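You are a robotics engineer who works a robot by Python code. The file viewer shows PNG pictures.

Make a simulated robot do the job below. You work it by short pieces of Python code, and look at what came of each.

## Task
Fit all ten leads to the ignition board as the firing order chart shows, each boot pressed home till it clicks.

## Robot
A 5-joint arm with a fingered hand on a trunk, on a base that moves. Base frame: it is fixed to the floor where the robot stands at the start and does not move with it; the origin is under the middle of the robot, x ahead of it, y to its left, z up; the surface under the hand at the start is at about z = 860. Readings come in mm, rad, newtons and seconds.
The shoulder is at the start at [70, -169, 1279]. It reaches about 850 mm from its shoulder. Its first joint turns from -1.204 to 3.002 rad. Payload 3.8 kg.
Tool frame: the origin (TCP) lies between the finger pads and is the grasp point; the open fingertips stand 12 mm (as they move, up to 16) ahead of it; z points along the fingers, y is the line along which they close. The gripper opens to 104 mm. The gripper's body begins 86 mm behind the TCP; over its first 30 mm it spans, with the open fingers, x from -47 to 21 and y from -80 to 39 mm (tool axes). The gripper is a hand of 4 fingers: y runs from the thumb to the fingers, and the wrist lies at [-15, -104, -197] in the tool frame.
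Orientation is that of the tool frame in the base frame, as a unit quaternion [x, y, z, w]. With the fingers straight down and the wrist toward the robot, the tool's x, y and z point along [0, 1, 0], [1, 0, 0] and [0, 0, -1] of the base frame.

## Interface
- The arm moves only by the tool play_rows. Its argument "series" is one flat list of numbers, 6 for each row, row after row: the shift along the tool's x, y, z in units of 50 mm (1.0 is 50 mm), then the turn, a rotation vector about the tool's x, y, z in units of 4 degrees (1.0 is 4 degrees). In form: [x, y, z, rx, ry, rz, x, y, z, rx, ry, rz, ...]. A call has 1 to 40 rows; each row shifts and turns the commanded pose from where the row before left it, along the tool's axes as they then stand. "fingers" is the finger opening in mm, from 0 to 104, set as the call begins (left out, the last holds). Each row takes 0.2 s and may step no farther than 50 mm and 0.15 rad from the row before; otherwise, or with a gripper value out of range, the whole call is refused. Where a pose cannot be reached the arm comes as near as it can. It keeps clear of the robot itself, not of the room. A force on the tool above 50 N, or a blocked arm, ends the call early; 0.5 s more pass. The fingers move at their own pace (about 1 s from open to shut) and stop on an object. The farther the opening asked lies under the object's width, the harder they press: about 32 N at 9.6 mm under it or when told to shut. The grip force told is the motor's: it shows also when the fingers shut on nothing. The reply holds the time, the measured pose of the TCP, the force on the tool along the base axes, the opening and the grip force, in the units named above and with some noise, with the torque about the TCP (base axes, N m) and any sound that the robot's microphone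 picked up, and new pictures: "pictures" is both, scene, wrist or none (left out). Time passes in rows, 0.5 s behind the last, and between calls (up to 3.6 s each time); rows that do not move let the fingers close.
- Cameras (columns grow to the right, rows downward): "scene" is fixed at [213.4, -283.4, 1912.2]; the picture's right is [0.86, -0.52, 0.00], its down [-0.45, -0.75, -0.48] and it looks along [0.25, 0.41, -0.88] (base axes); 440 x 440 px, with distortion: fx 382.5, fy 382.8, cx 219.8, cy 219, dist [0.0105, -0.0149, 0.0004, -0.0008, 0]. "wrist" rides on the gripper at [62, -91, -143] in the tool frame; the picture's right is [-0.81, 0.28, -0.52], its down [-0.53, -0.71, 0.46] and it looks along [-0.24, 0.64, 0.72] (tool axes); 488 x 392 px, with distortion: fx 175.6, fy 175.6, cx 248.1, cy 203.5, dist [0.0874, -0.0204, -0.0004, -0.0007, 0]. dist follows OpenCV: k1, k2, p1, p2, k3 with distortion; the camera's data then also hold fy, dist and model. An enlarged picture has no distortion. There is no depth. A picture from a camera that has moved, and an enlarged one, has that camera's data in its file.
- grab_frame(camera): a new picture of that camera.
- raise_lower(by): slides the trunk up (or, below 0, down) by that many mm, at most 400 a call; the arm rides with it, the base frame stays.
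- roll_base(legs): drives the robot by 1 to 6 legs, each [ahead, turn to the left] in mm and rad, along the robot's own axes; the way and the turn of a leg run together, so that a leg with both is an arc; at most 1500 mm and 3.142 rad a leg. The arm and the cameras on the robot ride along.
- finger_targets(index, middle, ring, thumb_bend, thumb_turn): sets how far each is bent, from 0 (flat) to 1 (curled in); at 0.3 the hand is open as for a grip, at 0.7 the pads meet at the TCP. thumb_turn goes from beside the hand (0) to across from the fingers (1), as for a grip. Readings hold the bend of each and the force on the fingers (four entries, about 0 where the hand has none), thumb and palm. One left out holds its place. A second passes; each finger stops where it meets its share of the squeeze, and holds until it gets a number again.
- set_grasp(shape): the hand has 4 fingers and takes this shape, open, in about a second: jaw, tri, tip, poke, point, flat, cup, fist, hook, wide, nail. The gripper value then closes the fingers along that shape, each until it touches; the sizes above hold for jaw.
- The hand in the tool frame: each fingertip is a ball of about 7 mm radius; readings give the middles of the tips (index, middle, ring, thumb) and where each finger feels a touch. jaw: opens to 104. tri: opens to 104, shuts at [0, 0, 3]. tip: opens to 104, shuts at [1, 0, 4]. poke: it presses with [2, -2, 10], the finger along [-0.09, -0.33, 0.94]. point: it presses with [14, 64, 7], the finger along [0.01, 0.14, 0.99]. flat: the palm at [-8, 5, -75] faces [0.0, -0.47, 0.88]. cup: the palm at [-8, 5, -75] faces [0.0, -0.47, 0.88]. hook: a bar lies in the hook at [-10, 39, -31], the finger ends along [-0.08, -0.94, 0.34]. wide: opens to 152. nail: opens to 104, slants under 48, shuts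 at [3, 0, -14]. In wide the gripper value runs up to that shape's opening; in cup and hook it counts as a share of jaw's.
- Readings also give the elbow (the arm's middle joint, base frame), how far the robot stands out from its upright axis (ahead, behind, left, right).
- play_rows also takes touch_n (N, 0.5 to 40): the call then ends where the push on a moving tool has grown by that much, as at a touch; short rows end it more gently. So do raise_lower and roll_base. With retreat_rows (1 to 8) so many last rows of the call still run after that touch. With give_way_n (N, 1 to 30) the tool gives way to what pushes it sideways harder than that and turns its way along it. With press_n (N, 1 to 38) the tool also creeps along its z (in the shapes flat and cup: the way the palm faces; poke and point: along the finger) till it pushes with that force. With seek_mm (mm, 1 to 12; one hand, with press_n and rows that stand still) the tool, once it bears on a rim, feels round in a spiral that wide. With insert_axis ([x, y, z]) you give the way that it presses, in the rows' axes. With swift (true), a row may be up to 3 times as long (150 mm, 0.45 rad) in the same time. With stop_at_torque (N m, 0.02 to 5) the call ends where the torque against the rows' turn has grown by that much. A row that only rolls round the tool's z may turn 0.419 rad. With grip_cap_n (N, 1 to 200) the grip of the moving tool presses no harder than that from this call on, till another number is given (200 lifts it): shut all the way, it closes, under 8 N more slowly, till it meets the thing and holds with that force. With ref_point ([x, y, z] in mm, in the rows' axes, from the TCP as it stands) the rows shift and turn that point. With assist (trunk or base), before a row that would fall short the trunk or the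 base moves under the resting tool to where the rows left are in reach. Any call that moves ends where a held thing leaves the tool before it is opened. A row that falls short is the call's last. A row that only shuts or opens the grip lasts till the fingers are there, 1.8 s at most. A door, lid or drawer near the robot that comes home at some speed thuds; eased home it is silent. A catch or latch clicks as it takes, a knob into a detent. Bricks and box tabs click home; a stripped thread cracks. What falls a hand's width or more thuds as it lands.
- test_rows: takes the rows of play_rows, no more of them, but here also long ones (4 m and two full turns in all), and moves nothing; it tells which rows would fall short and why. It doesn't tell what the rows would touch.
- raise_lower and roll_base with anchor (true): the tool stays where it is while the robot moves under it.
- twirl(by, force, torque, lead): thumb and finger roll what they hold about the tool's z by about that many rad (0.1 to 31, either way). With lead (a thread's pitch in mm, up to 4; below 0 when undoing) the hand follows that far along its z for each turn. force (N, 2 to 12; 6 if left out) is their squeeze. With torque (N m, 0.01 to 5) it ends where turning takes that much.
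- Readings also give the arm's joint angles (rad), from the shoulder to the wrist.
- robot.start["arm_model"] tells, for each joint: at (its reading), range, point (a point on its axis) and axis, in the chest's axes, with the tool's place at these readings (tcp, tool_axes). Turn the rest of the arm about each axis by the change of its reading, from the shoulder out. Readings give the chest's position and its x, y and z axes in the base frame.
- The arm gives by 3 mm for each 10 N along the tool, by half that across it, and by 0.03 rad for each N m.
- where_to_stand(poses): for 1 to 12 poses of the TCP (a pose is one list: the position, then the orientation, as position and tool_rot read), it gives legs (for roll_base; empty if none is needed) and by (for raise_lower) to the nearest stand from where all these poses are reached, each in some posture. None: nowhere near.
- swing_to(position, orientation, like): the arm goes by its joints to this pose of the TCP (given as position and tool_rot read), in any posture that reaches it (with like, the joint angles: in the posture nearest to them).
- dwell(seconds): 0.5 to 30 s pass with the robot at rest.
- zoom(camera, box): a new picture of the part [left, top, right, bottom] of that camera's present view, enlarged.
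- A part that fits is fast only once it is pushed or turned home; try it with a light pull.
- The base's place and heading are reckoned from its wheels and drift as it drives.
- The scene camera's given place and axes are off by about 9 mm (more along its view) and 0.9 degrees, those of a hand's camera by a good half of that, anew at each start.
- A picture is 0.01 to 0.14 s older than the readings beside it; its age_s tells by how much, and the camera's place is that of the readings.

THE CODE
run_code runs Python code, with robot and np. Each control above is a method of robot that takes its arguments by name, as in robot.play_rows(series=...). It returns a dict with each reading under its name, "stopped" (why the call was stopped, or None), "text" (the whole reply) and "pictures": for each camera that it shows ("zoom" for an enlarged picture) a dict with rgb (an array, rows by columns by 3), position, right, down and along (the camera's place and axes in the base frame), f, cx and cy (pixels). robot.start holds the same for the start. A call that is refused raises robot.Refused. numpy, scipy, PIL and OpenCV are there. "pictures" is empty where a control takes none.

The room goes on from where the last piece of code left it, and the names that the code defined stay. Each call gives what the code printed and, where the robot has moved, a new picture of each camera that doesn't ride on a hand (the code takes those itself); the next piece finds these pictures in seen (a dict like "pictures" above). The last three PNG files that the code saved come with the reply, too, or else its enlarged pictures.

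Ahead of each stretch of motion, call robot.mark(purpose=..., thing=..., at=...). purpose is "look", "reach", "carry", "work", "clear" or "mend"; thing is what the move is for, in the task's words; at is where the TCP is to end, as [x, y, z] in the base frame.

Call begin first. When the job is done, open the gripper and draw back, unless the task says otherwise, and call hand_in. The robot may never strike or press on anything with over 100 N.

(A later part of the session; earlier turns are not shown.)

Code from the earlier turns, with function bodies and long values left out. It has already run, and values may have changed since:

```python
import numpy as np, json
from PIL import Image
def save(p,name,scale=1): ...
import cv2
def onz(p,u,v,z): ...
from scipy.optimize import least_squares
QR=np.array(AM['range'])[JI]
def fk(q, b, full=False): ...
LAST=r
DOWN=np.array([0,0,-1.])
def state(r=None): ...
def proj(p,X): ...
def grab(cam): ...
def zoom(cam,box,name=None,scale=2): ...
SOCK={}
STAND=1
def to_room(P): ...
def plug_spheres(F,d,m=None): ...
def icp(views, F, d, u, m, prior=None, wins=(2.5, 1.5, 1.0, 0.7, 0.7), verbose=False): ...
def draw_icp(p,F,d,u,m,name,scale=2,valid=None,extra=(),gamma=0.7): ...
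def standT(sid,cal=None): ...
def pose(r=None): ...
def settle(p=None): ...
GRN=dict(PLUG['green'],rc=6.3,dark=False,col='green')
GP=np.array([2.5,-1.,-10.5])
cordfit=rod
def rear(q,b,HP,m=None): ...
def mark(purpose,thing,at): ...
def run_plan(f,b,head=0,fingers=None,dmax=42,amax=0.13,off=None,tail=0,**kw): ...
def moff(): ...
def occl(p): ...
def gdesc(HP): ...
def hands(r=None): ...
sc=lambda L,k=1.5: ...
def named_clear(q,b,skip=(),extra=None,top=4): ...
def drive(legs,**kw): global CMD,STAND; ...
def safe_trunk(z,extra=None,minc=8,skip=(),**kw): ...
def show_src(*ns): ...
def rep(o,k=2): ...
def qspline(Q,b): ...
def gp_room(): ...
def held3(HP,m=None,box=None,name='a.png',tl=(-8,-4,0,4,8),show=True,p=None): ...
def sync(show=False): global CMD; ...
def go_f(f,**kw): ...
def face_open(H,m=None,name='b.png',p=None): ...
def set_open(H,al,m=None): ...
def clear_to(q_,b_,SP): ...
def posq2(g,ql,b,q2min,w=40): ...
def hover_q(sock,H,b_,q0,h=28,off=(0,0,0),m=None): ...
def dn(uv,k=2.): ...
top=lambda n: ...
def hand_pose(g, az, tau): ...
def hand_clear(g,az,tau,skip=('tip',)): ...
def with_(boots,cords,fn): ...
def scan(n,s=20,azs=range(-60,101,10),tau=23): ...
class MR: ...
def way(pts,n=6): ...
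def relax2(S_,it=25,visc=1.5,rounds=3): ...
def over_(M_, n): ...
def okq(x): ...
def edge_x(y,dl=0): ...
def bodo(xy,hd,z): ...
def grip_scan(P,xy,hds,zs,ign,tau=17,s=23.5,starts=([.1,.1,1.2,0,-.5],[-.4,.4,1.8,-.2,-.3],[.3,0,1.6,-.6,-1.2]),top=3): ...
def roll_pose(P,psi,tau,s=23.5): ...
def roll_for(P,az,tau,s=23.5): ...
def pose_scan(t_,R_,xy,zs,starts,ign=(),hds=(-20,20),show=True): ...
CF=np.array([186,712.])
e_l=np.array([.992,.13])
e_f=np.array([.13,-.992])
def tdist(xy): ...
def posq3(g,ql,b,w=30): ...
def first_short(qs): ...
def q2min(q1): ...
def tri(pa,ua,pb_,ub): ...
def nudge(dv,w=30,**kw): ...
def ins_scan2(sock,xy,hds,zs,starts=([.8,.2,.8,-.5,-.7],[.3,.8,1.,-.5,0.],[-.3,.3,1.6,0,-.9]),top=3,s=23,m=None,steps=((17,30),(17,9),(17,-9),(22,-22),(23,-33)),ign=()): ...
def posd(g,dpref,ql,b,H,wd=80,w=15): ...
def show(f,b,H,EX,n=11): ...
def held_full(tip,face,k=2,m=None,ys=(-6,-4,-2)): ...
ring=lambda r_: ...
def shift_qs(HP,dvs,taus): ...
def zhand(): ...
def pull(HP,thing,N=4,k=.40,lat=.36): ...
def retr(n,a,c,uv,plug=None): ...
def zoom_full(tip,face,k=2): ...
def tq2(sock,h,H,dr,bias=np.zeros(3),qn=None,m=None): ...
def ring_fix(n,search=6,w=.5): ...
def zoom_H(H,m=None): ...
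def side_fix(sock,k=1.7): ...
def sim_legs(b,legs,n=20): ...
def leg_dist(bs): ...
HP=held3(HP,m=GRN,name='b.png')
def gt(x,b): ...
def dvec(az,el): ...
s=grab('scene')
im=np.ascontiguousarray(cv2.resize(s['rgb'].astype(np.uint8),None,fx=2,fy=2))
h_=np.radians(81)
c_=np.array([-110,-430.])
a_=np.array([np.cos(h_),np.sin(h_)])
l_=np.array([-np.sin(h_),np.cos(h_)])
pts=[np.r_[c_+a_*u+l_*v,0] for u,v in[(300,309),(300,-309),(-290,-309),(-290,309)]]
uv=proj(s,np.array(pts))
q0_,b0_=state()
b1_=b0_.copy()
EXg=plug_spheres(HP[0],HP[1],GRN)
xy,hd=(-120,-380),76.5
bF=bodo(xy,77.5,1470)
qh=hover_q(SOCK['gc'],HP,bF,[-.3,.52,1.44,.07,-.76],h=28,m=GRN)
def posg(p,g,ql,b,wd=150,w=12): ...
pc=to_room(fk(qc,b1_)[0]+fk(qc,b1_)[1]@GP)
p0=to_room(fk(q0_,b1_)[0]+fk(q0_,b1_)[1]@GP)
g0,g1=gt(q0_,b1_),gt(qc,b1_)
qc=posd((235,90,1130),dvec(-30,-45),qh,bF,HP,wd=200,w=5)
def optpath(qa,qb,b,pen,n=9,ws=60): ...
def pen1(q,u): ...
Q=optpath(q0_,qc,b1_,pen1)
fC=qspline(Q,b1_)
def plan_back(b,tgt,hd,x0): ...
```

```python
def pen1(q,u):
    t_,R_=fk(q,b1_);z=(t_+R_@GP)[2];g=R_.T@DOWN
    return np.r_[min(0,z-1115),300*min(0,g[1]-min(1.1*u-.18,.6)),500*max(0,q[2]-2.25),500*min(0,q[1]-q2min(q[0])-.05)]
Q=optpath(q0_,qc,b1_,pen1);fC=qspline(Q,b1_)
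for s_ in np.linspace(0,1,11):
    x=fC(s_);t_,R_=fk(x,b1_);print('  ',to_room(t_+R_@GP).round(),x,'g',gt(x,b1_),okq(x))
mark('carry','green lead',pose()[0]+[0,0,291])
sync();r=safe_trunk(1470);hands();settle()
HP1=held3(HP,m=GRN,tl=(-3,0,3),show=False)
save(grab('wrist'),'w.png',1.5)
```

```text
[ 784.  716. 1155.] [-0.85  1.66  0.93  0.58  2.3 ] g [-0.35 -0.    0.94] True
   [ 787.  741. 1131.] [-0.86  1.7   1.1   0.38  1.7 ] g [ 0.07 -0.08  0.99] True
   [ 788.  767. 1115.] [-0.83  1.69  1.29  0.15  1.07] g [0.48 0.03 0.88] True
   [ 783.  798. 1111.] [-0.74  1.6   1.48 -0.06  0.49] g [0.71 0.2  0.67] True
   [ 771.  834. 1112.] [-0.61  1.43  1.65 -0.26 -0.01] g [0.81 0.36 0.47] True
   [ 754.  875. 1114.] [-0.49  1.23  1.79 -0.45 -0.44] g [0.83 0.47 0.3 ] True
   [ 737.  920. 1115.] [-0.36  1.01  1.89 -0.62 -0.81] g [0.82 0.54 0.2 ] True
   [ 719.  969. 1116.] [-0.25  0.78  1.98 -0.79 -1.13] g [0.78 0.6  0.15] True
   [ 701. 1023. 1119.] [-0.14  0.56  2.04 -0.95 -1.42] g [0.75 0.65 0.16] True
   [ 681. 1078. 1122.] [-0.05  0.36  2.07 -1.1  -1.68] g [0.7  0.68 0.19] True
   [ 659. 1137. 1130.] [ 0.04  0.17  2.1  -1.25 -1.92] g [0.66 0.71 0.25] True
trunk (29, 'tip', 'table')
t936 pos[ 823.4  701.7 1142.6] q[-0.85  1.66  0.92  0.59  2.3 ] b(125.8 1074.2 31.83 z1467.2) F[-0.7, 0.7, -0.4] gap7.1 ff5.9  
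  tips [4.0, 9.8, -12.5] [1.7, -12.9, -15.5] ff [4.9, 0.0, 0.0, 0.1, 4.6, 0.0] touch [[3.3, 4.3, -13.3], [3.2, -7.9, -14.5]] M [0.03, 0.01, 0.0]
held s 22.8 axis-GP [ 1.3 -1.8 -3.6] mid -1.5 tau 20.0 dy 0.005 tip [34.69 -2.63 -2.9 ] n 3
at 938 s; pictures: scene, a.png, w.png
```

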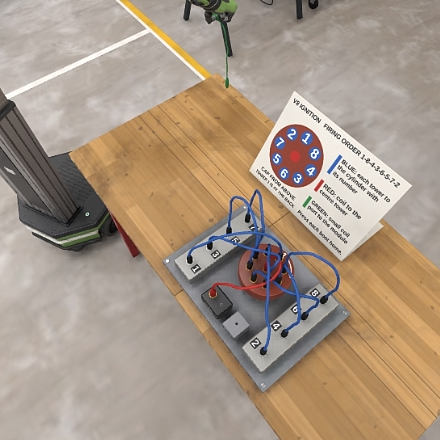

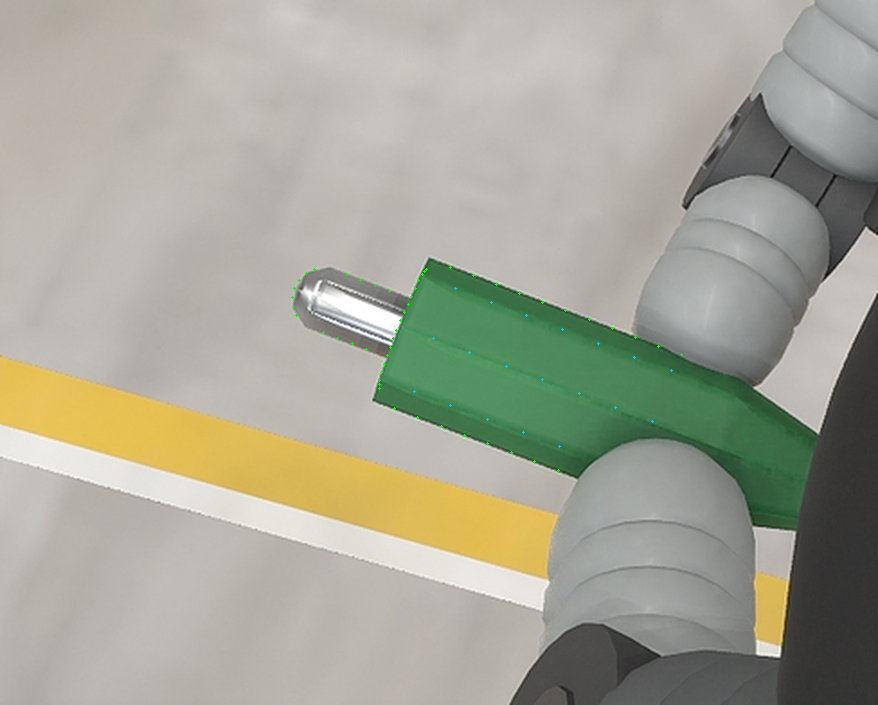

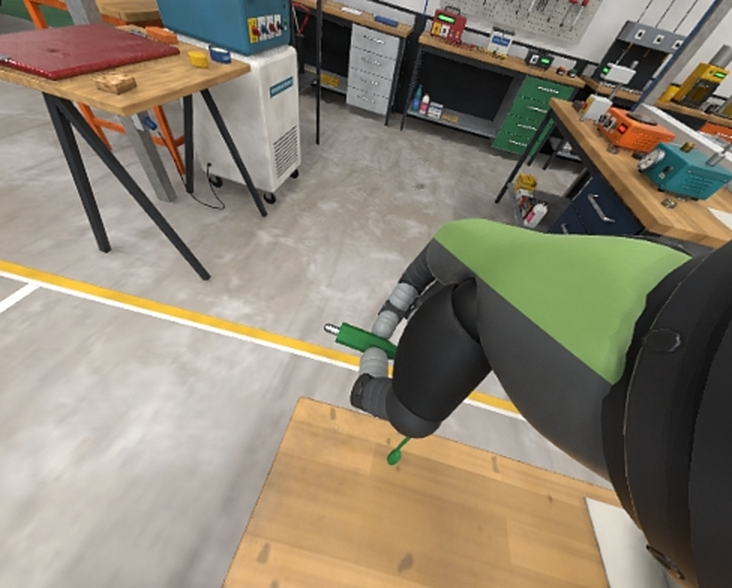

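```python
HP=HP1
show_src('cordfit','tri','rear','proj','sc')
s=grab('scene');w=grab('wrist')
ps=zoom('scene',[190,10,270,90],'a.png',1.8)
pw=zoom('wrist',[230,270,310,334],'b.png',1.5)
```

```text
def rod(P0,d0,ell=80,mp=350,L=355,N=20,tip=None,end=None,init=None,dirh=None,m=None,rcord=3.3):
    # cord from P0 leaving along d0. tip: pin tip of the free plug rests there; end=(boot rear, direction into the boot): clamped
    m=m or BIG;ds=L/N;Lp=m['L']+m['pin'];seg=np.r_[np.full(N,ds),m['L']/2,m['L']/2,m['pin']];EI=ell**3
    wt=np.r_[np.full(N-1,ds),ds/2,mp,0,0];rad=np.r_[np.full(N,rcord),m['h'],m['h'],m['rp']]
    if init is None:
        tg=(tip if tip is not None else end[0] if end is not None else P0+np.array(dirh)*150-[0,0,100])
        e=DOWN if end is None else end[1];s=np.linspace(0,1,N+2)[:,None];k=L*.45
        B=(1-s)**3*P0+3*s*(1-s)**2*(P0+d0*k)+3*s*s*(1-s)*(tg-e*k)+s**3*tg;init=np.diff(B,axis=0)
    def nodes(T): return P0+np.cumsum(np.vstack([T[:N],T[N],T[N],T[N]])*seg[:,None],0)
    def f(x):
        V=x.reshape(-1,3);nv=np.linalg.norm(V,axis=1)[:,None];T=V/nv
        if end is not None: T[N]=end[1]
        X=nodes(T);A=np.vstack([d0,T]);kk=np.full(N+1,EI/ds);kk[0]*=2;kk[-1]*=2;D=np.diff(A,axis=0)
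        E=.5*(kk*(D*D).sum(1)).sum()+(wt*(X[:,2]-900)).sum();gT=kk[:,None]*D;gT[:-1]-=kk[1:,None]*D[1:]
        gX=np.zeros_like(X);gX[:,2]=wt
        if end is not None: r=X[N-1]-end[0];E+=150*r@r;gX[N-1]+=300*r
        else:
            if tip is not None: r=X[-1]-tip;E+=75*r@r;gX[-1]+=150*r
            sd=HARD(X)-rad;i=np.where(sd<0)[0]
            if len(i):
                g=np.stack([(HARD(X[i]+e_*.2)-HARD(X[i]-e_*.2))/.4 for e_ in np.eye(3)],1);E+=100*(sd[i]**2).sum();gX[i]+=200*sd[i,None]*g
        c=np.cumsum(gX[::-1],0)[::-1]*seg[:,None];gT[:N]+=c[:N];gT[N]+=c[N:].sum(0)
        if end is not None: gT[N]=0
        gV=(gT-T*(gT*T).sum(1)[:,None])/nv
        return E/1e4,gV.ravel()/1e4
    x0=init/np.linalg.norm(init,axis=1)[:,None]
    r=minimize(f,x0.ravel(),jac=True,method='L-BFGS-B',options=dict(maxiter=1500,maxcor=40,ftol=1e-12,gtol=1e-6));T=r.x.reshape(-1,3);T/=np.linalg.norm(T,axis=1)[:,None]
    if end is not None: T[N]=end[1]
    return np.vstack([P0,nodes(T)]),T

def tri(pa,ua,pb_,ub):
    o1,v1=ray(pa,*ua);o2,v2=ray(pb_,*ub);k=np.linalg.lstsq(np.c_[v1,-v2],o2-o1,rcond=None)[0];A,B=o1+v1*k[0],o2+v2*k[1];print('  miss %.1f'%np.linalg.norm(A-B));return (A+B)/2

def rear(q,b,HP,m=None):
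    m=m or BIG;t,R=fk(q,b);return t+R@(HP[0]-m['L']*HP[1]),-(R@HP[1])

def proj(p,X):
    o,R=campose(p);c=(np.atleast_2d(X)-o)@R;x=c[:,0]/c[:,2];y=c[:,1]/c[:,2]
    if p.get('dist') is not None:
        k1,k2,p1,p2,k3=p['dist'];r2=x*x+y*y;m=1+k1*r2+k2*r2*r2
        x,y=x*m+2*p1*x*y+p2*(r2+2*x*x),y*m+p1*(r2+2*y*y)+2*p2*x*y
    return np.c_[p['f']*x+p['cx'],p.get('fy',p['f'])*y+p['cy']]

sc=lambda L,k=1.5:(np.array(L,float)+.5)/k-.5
at 939 s; pictures: a.png, b.png
```

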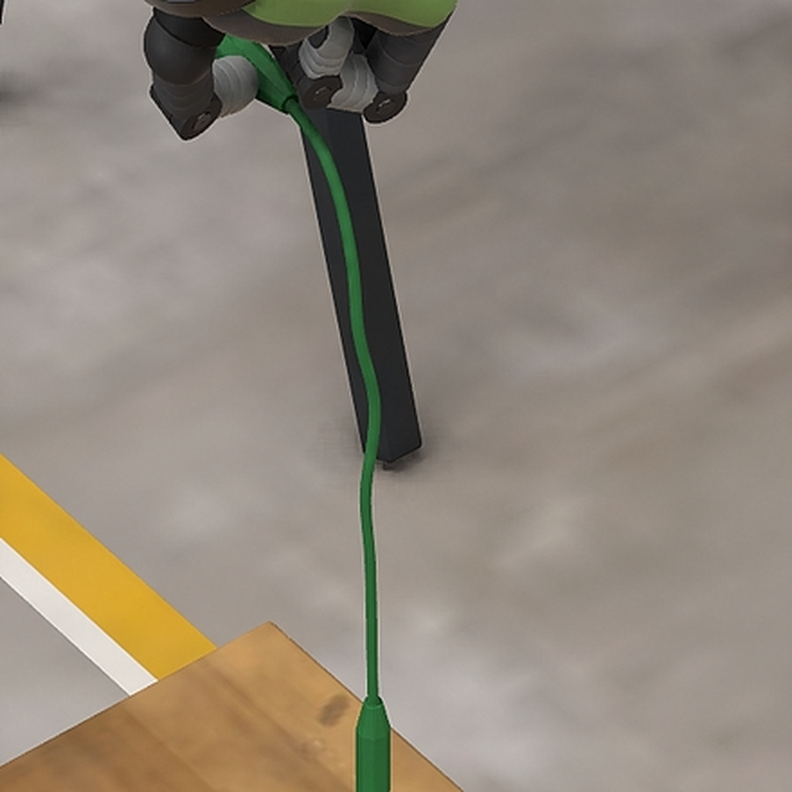

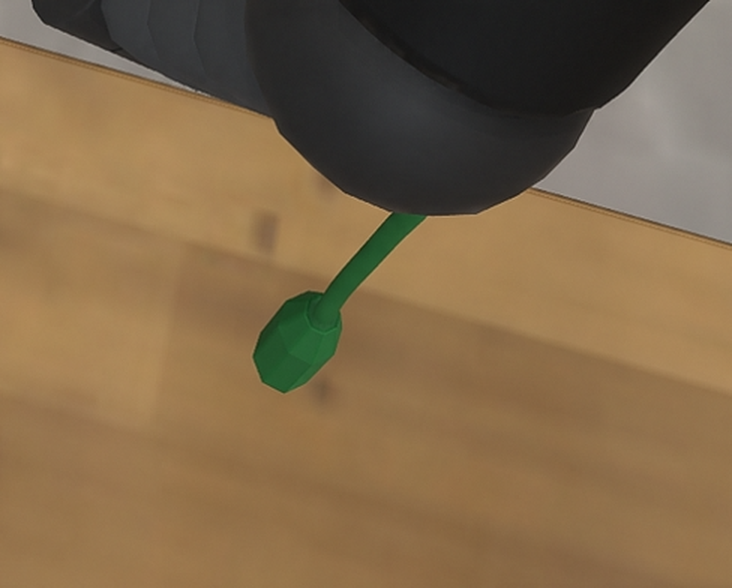

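```python
Xr=tri(ps,sc((372,700),1.8),pw,sc((324,317),1.5));q,b=state();P0_,d0_=rear(q,b,HP,GRN);P0_=to_room(P0_);d0_=standT(STAND)[0]@d0_
print(Xr,P0_,d0_,Xr-P0_)
for ell,mp,L in [(150,300,225),(100,300,225),(80,300,225),(80,150,225),(70,150,225),(60,150,225),(100,500,225)]:
    X,T=cordfit(P0_+[0,0,300],d0_,ell,mp,L=L,N=24,dirh=d0_*[1,1,0],m=GRN,rcord=2);print(ell,mp,L,X[24]-X[0])
```

```text
miss 1.3
[789.48 645.57 953.08] [ 783.71  698.56 1157.55] [ 0.05 -1.   -0.02] [   5.76  -52.98 -204.47]
150 300 225 [   6.22 -121.48 -172.21]
100 300 225 [   3.34  -65.36 -199.07]
80 300 225 [   2.34  -45.72 -207.01]
80 150 225 [   2.9   -56.7  -202.92]
70 150 225 [   2.32  -45.4  -207.35]
60 150 225 [   1.8   -35.19 -211.39]
100 500 225 [   2.76  -53.9  -203.55]
at 939 s; pictures: none, as the robot has not moved
```

```python
print(CF,e_l,e_f)
edge=lambda y:CF[0]+(y-CF[1])*e_l[0]/e_l[1] if abs(e_l[1])>.5 else CF[0]+(y-CF[1])*e_f[0]/e_f[1]
print(edge(-30),edge(20))
for xy,hd in [((-120,-380),77.5),((-160,-380),75),((-200,-330),71),((-180,-420),76)]:
    print(xy,hd,'gc');o=ins_scan2(SOCK['gc'],xy,[hd],[1470],starts=([-.45,.55,1.5,.1,-.75],),top=3,s=22.3,m=GRN,steps=((21,30),(21,8),(24,-4),(26,-11)))
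    print('  gm');o=ins_scan2(SOCK['gm'],xy,[hd],[1470],starts=([-.45,.55,1.5,.1,-.75],),top=3,s=22.3,m=GRN,steps=((20,30),(20,8),(23,-4),(25,-11)))
    for yy in(-30,20):
        print('  free',yy);o=ins_scan2(np.array([edge(yy)-6,yy,755.]),xy,[hd],[1290,1350,1410,1470],starts=([-.45,.55,1.5,.1,-.75],),top=4,s=22.3,m=GRN,steps=((20,0),))
```

```text
[186. 712.] [0.99 0.13] [ 0.13 -0.99]
283.23790322580646 276.68548387096774
(-120, -380) 77.5 gc
     hd 77.5 z 1470 [-0.36  0.56  1.44  0.13 -0.72] zaz [45, 42, 39, 38] (9, 'thenar', 'mod') sv62
  gm
     hd 77.5 z 1470 [-0.52  0.68  1.4   0.39 -0.68] zaz [56, 52, 48, 46] (9, 'thenar', 'bankR') sv63
  free -30
     hd 77.5 z 1410 [-0.19  0.25  0.99  0.49 -1.1 ] zaz [37] (11, 'tip', 'plate') sv53
     hd 77.5 z 1350 [-0.34  0.33  1.36  0.28 -1.04] zaz [40] (10, 'tip', 'plate') sv65
     hd 77.5 z 1290 [-0.44  0.44  1.63  0.12 -0.95] zaz [43] (8, 'tip', 'plate') sv68
  free 20
     hd 77.5 z 1290 [-0.3   0.33  1.59  0.01 -1.03] zaz [39] (11, 'tip', 'plate') sv70
     hd 77.5 z 1410 [-0.06  0.2   0.9   0.46 -1.15] zaz [36] (12, 'tip', 'plate') sv50
     hd 77.5 z 1350 [-0.21  0.26  1.3   0.21 -1.09] zaz [38] (11, 'tip', 'plate') sv65
(-160, -380) 75 gc
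     hd 75 z 1470 [-0.27  0.55  1.37  0.1  -0.71] zaz [38, 36, 33, 32] (6, 'tip', 'bootcoil') sv62
  gm
     hd 75 z 1470 [-0.43  0.67  1.34  0.34 -0.65] zaz [49, 45, 41, 39] (9, 'thenar', 'bankR') sv61
  free -30
     hd 75 z 1350 [-0.27  0.35  1.29  0.27 -1.01] zaz [36] (12, 'tip', 'plate') sv63
     hd 75 z 1410 [-0.11  0.27  0.9   0.5  -1.08] zaz [34] (14, 'tip', 'plate') sv49
     hd 75 z 1290 [-0.37  0.46  1.57  0.11 -0.91] zaz [39] (11, 'tip', 'plate') sv67
  free 20
     hd 75 z 1290 [-0.23  0.35  1.52  0.01 -1.  ] zaz [35] (13, 'tip', 'plate') sv69
     hd 75 z 1350 [-0.14  0.28  1.22  0.21 -1.07] zaz [34] (14, 'tip', 'plate') sv64
     hd 75 z 1410 [ 0.02  0.22  0.79  0.48 -1.13] zaz [32] (15, 'curl', 'table') sv45
(-200, -330) 71 gc
     hd 71 z 1470 [-0.28  0.59  1.33  0.14 -0.67] zaz [35, 33, 30, 28] (4, 'tip', 'bootcoil') sv60
  gm
     hd 71 z 1470 [-0.42  0.71  1.27  0.4  -0.61] zaz [45, 41, 37, 35] (9, 'thenar', 'bankR') sv60
  free -30
     hd 71 z 1290 [-0.41  0.53  1.54  0.18 -0.85] zaz [37] (12, 'tip', 'plate') sv65
     hd 71 z 1350 [-0.29  0.4   1.27  0.32 -0.96] zaz [33] (14, 'tip', 'plate') sv62
     hd 71 z 1410 [-0.13  0.31  0.88  0.54 -1.04] zaz [29] (16, 'curl', 'table') sv48
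  free 20
     hd 71 z 1290 [-0.27  0.41  1.52  0.05 -0.94] zaz [32] (15, 'curl', 'table') sv67
     hd 71 z 1350 [-0.17  0.32  1.23  0.24 -1.02] zaz [30] (16, 'curl', 'table') sv63
     hd 71 z 1410 [-0.01  0.25  0.8   0.49 -1.09] zaz [28] (16, 'curl', 'table') sv45
(-180, -420) 76 gc
     hd 76 z 1470 [-0.14  0.53  1.26  0.05 -0.72] zaz [34, 32, 30, 28] (4, 'tip', 'bootcoil') sv62
  gm
     hd 76 z 1470 [-0.31  0.64  1.28  0.25 -0.64] zaz [43, 40, 37, 35] (9, 'thenar', 'bankR') sv58
  free -30
     hd 76 z 1290 [-0.26  0.45  1.48  0.07 -0.91] zaz [37] (12, 'tip', 'plate') sv66
     hd 76 z 1350 [-0.15  0.35  1.18  0.25 -0.99] zaz [35] (13, 'tip', 'plate') sv61
     hd 76 z 1410 [ 0.02  0.28  0.74  0.52 -1.07] zaz [32] (15, 'curl', 'table') sv42
  free 20
     hd 76 z 1290 [-0.11  0.35  1.4  -0.01 -0.99] zaz [34] (14, 'tip', 'plate') sv69
     hd 76 z 1350 [-0.01  0.28  1.08  0.21 -1.06] zaz [33] (14, 'tip', 'plate') sv60
     hd 76 z 1410 [ 0.2   0.23  0.54  0.55 -1.12] zaz [31] (15, 'tip', 'plate') sv30
at 939 s; pictures: none, as the robot has not moved
```

```python
sync();q0_,b1_=state();EXg=plug_spheres(HP[0],HP[1],GRN)
qc=posd((235,90,1135),dvec(-28,-48),qh,bF,HP,wd=200,w=5);print('qc',qc,gt(qc,bF),okq(qc))
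def pen1(q,u):
    t_,R_=fk(q,b1_);z=(t_+R_@GP)[2];g=R_.T@DOWN
    return np.r_[min(0,z-1130),300*min(0,g[1]-min(1.1*u-.2,.6)),500*max(0,q[2]-2.25),500*min(0,q[1]-q2min(q[0])-.05)]
Q=optpath(q0_,qc,b1_,pen1);fC=qspline(Q,b1_)
show(fC,b1_,HP,EXg,7)
ok=run_plan(fC,b1_,off=moff(),dmax=36,amax=.12,dry=True)
if ok:
    mark('carry','green lead',fk(qc,b1_)[0]);r=go_f(fC);hands()
    HP1=held3(HP,m=GRN,tl=(-3,0,3),show=False);save(grab('wrist'),'w.png',1.5)
```

```text
qc [-0.03  0.19  2.11 -1.06 -1.89] [0.73 0.66 0.15] True
0.00 [ 785.  716. 1154.] [-0.85  1.66  0.92  0.59  2.3 ] z 93 d [93.  1.] [(246, 'wrist', 'chart'), (290, 'tip', 'table')]
0.17 [ 798.  766. 1130.] [-0.83  1.72  1.2   0.28  1.31] z -33 d [137. -40.] [(251, 'plug', 'table'), (329, 'wrist', 'chart')]
0.33 [ 794.  821. 1127.] [-0.69  1.6   1.51 -0.04  0.36] z -22 d [-159.  -67.] [(240, 'plug', 'table'), (359, 'fore', 'chart')]
0.50 [ 768.  884. 1129.] [-0.5   1.31  1.76 -0.33 -0.4 ] z -13 d [-92. -63.] [(254, 'plug', 'table'), (364, 'fore', 'chart')]
0.67 [ 735.  958. 1129.] [-0.32  0.94  1.94 -0.6  -1.01] z -11 d [-75. -53.] [(288, 'plug', 'table'), (376, 'upper', 'chart')]
0.83 [ 699. 1043. 1129.] [-0.16  0.55  2.05 -0.84 -1.49] z -9 d [-74. -49.] [(261, 'elbow', 'table'), (446, 'elbow', 'chart')]
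1.00 [ 660. 1136. 1132.] [-0.03  0.19  2.11 -1.06 -1.89] z -4 d [-74. -48.] [(270, 'elbow', 'table'), (560, 'elbow', 'chart')]
29 every row is in reach
t946 pos[ 724.4 1128.3 1133.1] q[-0.03  0.19  2.11 -1.06 -1.89] b(125.3 1074.6 31.83 z1467.6) F[0.7, 0.3, -0.5] gap5.2 ff6.2  
   rows 29 err [ 1.1 -0.1  1.3] [ 0.  -0.2 -0.1]
  tips [4.1, 9.8, -13.1] [1.7, -12.9, -15.5] ff [8.9, 0.0, 0.1, 0.0, 8.6, 0.0] touch [[3.1, 5.0, -13.0], [2.2, -7.1, -14.0]] M [0.01, 0.02, -0.01]
held s 24.0 axis-GP [ 0.9 -2.3 -3.1] mid -1.5 tau 16.6 dy -0.015 tip [35.98 -3.84 -3.82] n 3
at 948 s; pictures: scene, a.png, w.png
```

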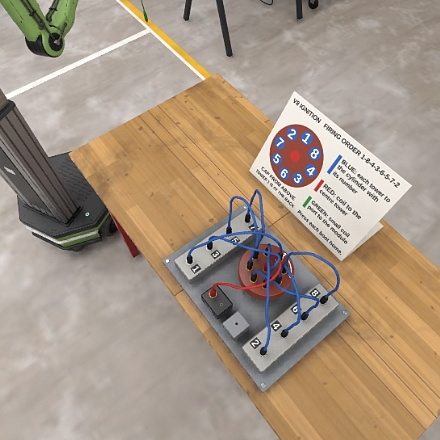

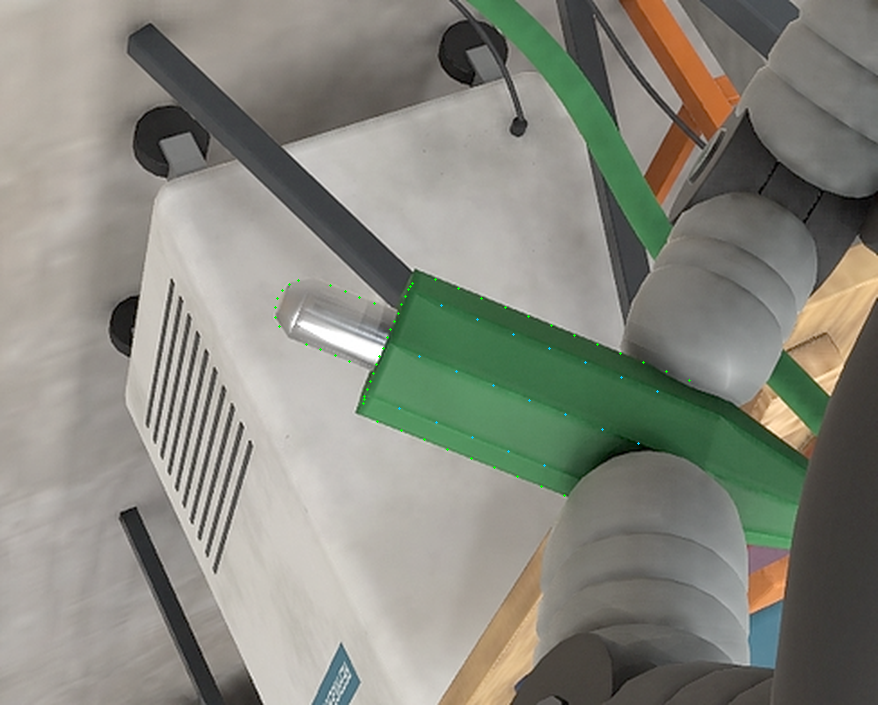

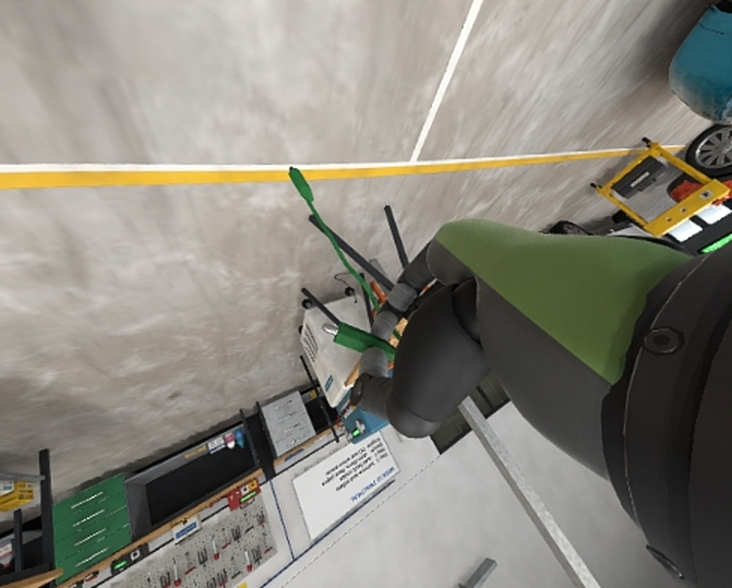

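```python
HP=HP1
s=grab('scene');print([onz(s,u,v,0).round() for u,v in[(229,55),(187,19),(299,18)]])
q,b=state();L2,bs2=plan_back(b,np.array([-120,-380]),78.,[-685,71,-848,-25])
for y in bs2[::4]:
    t_,R_=fk(q,y);print(to_room(np.r_[y[:2],0])[:2].round(),round(np.degrees(y[2])),'hand',to_room(t_+R_@GP).round(),named_clear(q,y,(),EXg,2))
```

```text
[array([1517., 1795.,    0.]), array([1452., 2335.,    0.]), array([2231., 1886.,    0.])]
[-685.   71. -848.  -24.] leg 367.0 tdist 328.0 [-120. -380.   -0.] 78.0
[  75. 1062.] 32 hand [ 660. 1137. 1133.] [(270, 'elbow', 'table'), (560, 'elbow', 'chart')]
[-28. 973.] 46 hand [ 521. 1188. 1133.] [(259, 'elbow', 'table'), (537, 'elbow', 'chart')]
[-107.  861.] 60 hand [ 374. 1203. 1133.] [(240, 'upper', 'table'), (497, 'elbow', 'chart')]
[-155.  733.] 74 hand [ 227. 1182. 1133.] [(232, 'upper', 'table'), (525, 'elbow', 'chart')]
[-171.  597.] 88 hand [  90. 1126. 1133.] [(240, 'elbow', 'table'), (549, 'elbow', 'plate')]
[-154.  462.] 102 hand [ -29. 1039. 1133.] [(248, 'elbow', 'table'), (489, 'upper', 'plate')]
[-118.  296.] 97 hand [  55.  860. 1133.] [(239, 'elbow', 'table'), (338, 'upper', 'plate')]
[-97. 127.] 93 hand [ 123.  675. 1133.] [(218, 'elbow', 'cordL1c'), (226, 'elbow', 'bootc1')]
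[-90. -42.] 88 hand [ 176.  485. 1133.] [(162, 'elbow', 'cordRc'), (180, 'elbow', 'cordL1c')]
[ -98. -211.] 83 hand [ 212.  291. 1133.] [(179, 'elbow', 'cordRc'), (198, 'cam', 'cordL1c')]
[-120. -380.] 78 hand [ 231.   95. 1133.] [(144, 'plug', 'cordL1c'), (156, 'plug', 'cordRc')]
at 951 s; pictures: none, as the robot has not moved
```

```python
mark('carry','green lead',fk(q,bs2[-1])[0])
r=drive([[L2[0][0],L2[0][1]*1.005],[L2[1][0],L2[1][1]*1.005]]);hands();settle()
print(to_room(np.r_[state()[1][:2],0]),gp_room())
HP1=held3(HP,m=GRN,tl=(-3,0,3),show=False);save(grab('wrist'),'w.png',1.5)
```

```text
t959 pos[ 256.6   98.9 1131.8] q[-0.04  0.19  2.1  -1.05 -1.89] b(-118.9 -370.4 77.98 z1467.6) F[0.1, 0.2, -0.8] gap6.0 ff5.9  ['cut short: leg 1']
  tips [4.1, 9.8, -13.1] [3.4, -12.8, -15.4] ff [6.3, 0.0, 0.1, 0.1, 5.7, 0.0] touch [[2.6, 4.2, -11.2], [4.2, -8.3, -13.0]] M [-0.03, -0.03, 0.03]
[-116.37 -390.69   -0.13] [ 238.84   82.49 1134.25]
held s 25.1 axis-GP [ 0.3 -1.8 -2. ] mid -1.5 tau 9.5 dy -0.023 tip [37.45 -3.61 -6.73] n 1
at 961 s; pictures: scene, a.png, w.png
```

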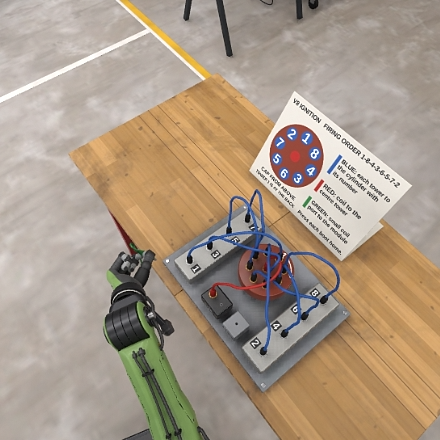

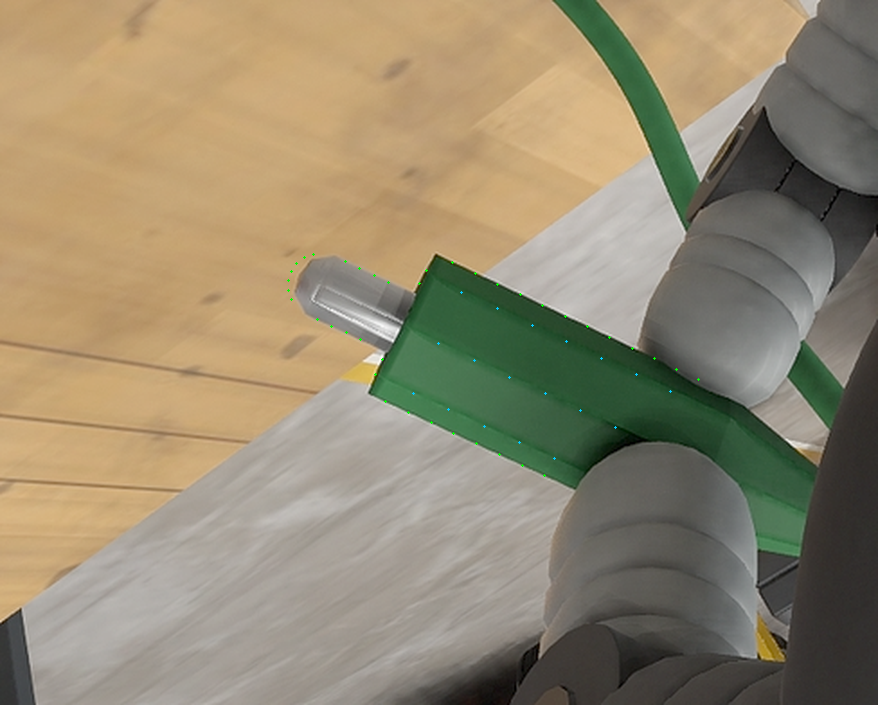

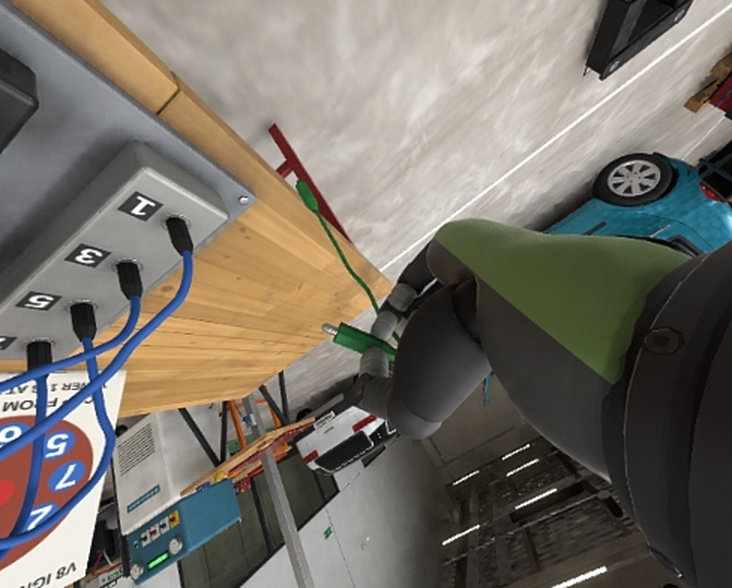

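```python
print(r['text'])
HP2=held3(HP1,m=GRN,tl=(-6,-3,0,3,6),show=True)
al,a0,ds=face_open(HP2,GRN)
```

```text
time_s: 959.3
position: [256.6, 98.9, 1131.8]
tool_rot: [-0.499, 0.57, -0.01, 0.653]
wrist_force: [0.1, 0.2, -0.8]
moment: [-0.03, -0.03, 0.03]
finger_gap: 6.0
finger_force: 5.9
shape: nail
bend: [0.75, 1.0, 1.0, 0.5, 1.0]
finger forces: [6.3, 0.0, 0.1, 0.1, 5.7, 0.0]
fingertips: [[4.1, 9.8, -13.1], [-8.4, -1.8, -58.8], [-25.0, -4.0, -65.4], [3.4, -12.8, -15.4]]
touch: [[2.6, 4.2, -11.2], -, -, [4.2, -8.3, -13.0]]
joint angles: [-0.035, 0.188, 0.0, 2.105, 0.0, -1.054, -1.89]
elbow: [128.2, -331.0, 1133.6]
trunk travel left (down, up): [-921.0, 19.0]
robot x, y, heading: [-119.1, -370.0, 1.364]
stands out: [545.0, 272.0, 309.0, 309.0]
chest position: [-118.9, -370.4, 1467.6]
chest axes: [[0.2083, 0.9781, 0.0005], [-0.9781, 0.2083, 0.0002], [0.0001, -0.0005, 1.0]]
stops so far: 1, the hardest at 53 N
cut short: leg 1
-6 s 27.1 axis-GP [-0.9  0.6  1.4] mid -1.5 tau 27.8 dy 0.134 tip [34.13  4.62  8.06] kinds [(4, 8), (10, 26), (0, 10), (1, 7), (14, 17)] rms 0.104 sc 5.4
-3 s 28.9 axis-GP [-1.2  0.8  1.6] mid -1.5 tau 32.1 dy 0.186 tip [33.71  6.99 11.4 ] kinds [(1, 8), (15, 26), (0, 10), (1, 7), (7, 17)] rms 0.107 sc -1.6
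0 s 24.7 axis-GP [-0.2 -0.   0.6] mid -1.5 tau 20.8 dy 0.049 tip [34.65  0.65  2.45] kinds [(4, 8), (9, 26), (0, 10), (5, 7), (16, 18)] rms 0.116 sc 10.6
3 s 24.5 axis-GP [ 0.2 -0.7 -0.4] mid -1.5 tau 20.6 dy 0.037 tip [34.92 -0.4   1.26] kinds [(4, 8), (9, 26), (0, 10), (6, 7), (15, 18)] rms 0.098 sc 10.4
6 s 24.5 axis-GP [ 0.  -0.4 -0.1] mid -1.5 tau 20.8 dy 0.039 tip [34.81 -0.08  1.69] kinds [(4, 8), (9, 26), (0, 10), (5, 7), (15, 18)] rms 0.098 sc 8.6
held s 24.6 axis-GP [-0.  -0.4  0.1] mid -1.5 tau 20.7 dy 0.042 tip [34.79  0.06  1.8 ] n 3
face opens 5.2 (model -8.8) shift 0.27 rms 0.051 n 19
at 962 s; pictures: a.png, b.png
```

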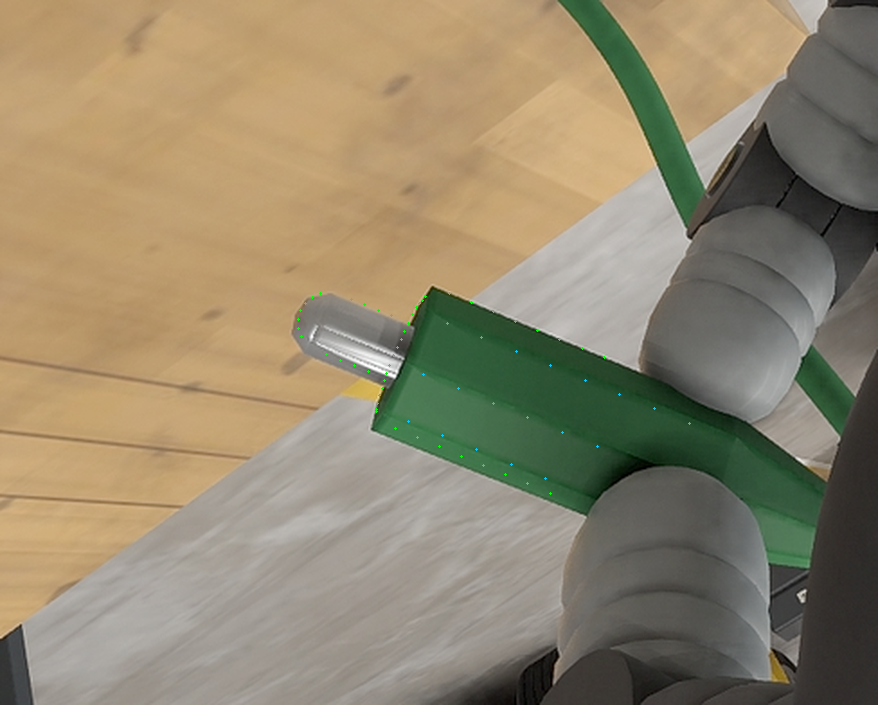

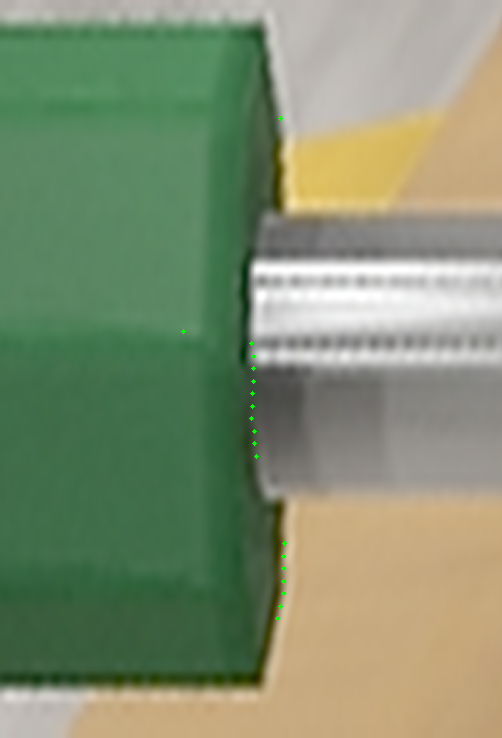

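```python
show_src('icp','draw_icp','set_open','truth','tip_err','locate','observe','ring_fix','restand','side_fix')
import inspect
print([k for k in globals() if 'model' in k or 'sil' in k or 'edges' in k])
```

```text
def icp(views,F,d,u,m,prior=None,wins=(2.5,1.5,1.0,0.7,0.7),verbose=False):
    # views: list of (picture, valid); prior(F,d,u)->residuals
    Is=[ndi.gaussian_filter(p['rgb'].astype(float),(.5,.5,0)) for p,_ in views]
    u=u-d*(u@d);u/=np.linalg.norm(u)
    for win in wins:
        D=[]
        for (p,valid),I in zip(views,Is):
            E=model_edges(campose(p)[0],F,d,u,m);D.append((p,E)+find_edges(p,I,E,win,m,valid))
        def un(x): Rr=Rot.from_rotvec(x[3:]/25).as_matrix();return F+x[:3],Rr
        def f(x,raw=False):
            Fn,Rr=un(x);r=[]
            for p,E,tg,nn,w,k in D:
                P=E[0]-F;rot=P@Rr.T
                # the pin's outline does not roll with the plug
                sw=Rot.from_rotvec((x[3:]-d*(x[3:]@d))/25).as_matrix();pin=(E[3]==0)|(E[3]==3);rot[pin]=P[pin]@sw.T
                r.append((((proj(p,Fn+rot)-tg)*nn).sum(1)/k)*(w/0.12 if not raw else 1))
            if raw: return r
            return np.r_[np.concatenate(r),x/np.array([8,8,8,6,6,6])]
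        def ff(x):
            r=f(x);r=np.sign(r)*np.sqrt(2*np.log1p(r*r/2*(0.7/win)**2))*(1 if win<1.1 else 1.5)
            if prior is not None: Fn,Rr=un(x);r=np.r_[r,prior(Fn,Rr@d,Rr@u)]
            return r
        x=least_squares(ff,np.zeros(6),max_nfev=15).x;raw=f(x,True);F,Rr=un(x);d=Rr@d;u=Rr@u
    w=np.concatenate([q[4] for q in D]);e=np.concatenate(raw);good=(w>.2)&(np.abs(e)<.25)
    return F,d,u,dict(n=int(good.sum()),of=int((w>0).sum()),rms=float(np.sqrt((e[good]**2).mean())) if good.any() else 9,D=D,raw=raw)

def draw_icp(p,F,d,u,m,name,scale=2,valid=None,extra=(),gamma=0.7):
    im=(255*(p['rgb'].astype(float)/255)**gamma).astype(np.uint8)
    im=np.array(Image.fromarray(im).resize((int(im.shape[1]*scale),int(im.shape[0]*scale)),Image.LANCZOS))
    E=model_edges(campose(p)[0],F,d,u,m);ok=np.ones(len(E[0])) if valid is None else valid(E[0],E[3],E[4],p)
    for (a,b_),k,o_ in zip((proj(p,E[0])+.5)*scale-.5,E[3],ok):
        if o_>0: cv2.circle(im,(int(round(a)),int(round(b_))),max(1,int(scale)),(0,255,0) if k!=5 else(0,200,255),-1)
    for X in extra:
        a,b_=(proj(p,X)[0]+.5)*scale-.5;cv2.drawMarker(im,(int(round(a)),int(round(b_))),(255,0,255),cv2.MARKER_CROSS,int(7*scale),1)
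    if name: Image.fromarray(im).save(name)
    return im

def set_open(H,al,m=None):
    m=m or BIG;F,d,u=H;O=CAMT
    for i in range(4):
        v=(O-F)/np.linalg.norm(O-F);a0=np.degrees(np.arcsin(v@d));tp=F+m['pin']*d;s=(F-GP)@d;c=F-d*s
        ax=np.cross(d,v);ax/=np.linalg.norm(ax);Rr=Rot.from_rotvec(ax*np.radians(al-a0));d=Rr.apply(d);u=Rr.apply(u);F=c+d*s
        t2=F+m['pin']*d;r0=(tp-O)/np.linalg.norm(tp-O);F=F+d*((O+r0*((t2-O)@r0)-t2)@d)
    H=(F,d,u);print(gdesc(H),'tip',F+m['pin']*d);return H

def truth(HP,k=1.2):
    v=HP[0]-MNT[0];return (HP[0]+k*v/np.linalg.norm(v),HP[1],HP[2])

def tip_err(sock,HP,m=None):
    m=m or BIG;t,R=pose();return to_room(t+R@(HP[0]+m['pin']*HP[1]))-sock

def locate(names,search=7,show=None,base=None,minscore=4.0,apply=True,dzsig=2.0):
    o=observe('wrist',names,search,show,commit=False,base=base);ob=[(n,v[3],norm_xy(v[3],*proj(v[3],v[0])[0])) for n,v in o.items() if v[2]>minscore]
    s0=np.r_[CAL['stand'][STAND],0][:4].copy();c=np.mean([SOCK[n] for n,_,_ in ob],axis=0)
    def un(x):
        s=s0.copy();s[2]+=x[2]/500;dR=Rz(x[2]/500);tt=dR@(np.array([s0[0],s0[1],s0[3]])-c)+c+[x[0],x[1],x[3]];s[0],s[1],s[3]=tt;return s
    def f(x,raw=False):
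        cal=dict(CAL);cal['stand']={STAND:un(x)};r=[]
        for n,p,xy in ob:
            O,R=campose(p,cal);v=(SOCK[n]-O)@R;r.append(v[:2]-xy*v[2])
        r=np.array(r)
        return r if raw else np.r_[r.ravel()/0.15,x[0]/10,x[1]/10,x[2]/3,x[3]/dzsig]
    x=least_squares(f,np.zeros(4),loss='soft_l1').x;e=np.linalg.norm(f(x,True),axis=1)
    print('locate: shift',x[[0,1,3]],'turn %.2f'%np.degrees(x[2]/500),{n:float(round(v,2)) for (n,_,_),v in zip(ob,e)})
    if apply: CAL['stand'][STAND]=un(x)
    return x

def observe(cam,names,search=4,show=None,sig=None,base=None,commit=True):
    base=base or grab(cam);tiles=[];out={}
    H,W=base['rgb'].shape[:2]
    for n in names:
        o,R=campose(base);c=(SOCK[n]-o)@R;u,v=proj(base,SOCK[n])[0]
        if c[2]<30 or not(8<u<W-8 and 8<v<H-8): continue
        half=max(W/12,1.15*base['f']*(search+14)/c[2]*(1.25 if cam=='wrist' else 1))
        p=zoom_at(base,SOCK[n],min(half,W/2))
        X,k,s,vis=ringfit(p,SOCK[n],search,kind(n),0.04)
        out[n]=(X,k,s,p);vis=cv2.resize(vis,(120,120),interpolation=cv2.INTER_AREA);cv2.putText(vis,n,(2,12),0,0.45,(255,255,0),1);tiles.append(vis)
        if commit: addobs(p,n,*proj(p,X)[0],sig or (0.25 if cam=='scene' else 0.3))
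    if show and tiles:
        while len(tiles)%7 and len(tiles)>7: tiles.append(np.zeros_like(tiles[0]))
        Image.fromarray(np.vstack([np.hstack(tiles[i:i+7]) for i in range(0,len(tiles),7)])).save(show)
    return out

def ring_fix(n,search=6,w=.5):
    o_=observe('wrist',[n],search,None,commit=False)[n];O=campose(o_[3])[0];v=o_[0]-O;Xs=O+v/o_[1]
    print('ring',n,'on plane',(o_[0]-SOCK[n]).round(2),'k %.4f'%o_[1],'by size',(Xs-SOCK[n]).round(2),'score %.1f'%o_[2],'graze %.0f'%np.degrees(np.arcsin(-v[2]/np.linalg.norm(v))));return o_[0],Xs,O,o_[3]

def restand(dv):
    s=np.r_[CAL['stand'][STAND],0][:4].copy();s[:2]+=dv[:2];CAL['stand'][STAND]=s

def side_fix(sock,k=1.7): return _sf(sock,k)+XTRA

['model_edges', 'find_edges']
at 962 s; pictures: none, as the robot has not moved
```

```python
show_src('model_edges','find_edges','kind')
p_=zoom_H(HP1,GRN)
H0=set_open(HP1,5.2,GRN)
import io,contextlib
t,R=pose();B,o=standT(STAND);t=B@t+o;R=B@R;vv=occl(p_);ft=np.array(LAST['fingertips']);ym=(ft[0,1]+ft[3,1])/2
def pr(F,d,u):
    Fl,dl=R.T@(F-t),R.T@d;c=Fl-dl*((Fl-GP)@dl);return np.r_[(c[1]-ym+.2)/.3,dl[1]/.15]
res=[]
for rc in(6.3,6.5,6.7):
  for rp in(2.6,2.8,3.0):
    for pin in(9,10,11):
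        m=dict(GRN,rc=rc,rp=rp,pin=pin,rb=rc*.962,h=rc*.924)
        F,d,u,inf=icp([(p_,vv)],R@H0[0]+t,R@H0[1],R@H0[2],m,pr,(1.3,1.,.8,.6,.5));H=R.T@(F-t),R.T@d,R.T@u
        res.append((inf['n']-.7*(inf['of']-inf['n'])-80*inf['rms'],rc,rp,pin,H,inf['n'],inf['of'],inf['rms'],m))
res.sort(key=lambda x:-x[0])
for x in res[:8]: print('%.1f'%x[0],x[1:4],gdesc(x[4]),x[5:7],'%.3f'%x[7],x[4][0]+x[3]*x[4][1])
H=res[0][4];draw_icp(p_,R@H[0]+t,R@H[1],R@H[2],res[0][8],'a.png',1.8,valid=vv);
```

```text
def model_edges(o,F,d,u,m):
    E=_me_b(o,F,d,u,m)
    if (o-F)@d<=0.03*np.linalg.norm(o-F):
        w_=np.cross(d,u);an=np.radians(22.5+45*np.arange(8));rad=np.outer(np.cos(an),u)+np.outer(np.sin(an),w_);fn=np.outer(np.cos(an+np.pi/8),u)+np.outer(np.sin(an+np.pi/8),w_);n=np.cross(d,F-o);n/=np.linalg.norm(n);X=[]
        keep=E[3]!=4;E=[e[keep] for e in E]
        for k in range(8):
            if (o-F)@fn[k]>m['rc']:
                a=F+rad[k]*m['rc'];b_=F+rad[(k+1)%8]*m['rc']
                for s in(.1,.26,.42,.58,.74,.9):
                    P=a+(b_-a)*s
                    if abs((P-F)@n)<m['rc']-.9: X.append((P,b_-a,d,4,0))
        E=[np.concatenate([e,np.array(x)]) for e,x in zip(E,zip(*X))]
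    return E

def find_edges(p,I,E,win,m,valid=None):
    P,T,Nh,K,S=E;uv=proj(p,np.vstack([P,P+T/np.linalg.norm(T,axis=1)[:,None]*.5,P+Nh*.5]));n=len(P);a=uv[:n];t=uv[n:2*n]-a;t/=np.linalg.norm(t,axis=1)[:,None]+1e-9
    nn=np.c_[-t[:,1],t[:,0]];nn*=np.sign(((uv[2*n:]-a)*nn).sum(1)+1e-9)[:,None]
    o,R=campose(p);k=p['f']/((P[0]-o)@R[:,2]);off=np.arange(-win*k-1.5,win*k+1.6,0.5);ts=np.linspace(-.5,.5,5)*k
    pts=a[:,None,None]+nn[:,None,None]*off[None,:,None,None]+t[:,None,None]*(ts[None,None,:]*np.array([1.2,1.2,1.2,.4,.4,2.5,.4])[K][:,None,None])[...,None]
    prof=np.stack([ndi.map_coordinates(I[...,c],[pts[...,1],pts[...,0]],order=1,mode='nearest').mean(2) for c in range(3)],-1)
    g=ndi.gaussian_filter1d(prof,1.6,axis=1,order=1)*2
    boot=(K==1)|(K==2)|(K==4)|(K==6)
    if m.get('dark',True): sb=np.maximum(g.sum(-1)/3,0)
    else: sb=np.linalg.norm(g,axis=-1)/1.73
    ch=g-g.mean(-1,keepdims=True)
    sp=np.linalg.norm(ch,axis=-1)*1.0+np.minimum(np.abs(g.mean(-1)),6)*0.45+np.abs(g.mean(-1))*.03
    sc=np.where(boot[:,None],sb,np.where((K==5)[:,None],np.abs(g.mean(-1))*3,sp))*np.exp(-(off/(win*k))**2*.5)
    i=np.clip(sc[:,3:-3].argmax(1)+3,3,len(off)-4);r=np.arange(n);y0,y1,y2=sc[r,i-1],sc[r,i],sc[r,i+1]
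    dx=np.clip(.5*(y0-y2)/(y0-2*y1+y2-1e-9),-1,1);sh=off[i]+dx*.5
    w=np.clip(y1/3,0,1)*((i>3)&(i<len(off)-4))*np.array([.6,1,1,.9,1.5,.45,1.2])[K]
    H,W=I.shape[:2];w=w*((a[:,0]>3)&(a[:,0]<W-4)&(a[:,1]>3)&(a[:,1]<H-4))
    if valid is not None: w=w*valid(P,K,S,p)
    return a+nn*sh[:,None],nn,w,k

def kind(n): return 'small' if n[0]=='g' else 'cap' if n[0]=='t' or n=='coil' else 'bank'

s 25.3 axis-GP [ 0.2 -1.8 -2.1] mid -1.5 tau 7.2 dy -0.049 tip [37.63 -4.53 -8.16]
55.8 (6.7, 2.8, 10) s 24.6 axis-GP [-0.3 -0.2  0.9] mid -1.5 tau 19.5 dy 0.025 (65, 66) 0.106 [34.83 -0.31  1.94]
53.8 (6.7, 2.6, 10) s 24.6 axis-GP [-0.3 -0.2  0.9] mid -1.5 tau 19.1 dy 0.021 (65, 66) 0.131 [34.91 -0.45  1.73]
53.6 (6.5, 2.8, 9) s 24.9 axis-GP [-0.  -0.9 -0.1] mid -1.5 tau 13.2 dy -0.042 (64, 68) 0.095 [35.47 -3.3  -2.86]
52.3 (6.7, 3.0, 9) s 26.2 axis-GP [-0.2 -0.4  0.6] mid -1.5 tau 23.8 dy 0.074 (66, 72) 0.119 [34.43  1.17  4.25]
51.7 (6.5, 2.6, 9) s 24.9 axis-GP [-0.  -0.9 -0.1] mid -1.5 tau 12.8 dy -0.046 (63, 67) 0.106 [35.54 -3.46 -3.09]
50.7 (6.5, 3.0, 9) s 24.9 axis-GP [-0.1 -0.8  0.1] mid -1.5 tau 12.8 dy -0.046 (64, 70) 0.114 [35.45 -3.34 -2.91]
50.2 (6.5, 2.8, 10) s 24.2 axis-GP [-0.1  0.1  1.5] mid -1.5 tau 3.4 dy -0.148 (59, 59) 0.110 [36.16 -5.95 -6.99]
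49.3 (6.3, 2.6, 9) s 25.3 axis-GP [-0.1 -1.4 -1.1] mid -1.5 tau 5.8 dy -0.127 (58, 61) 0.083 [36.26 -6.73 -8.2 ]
at 962 s; pictures: a.png
```

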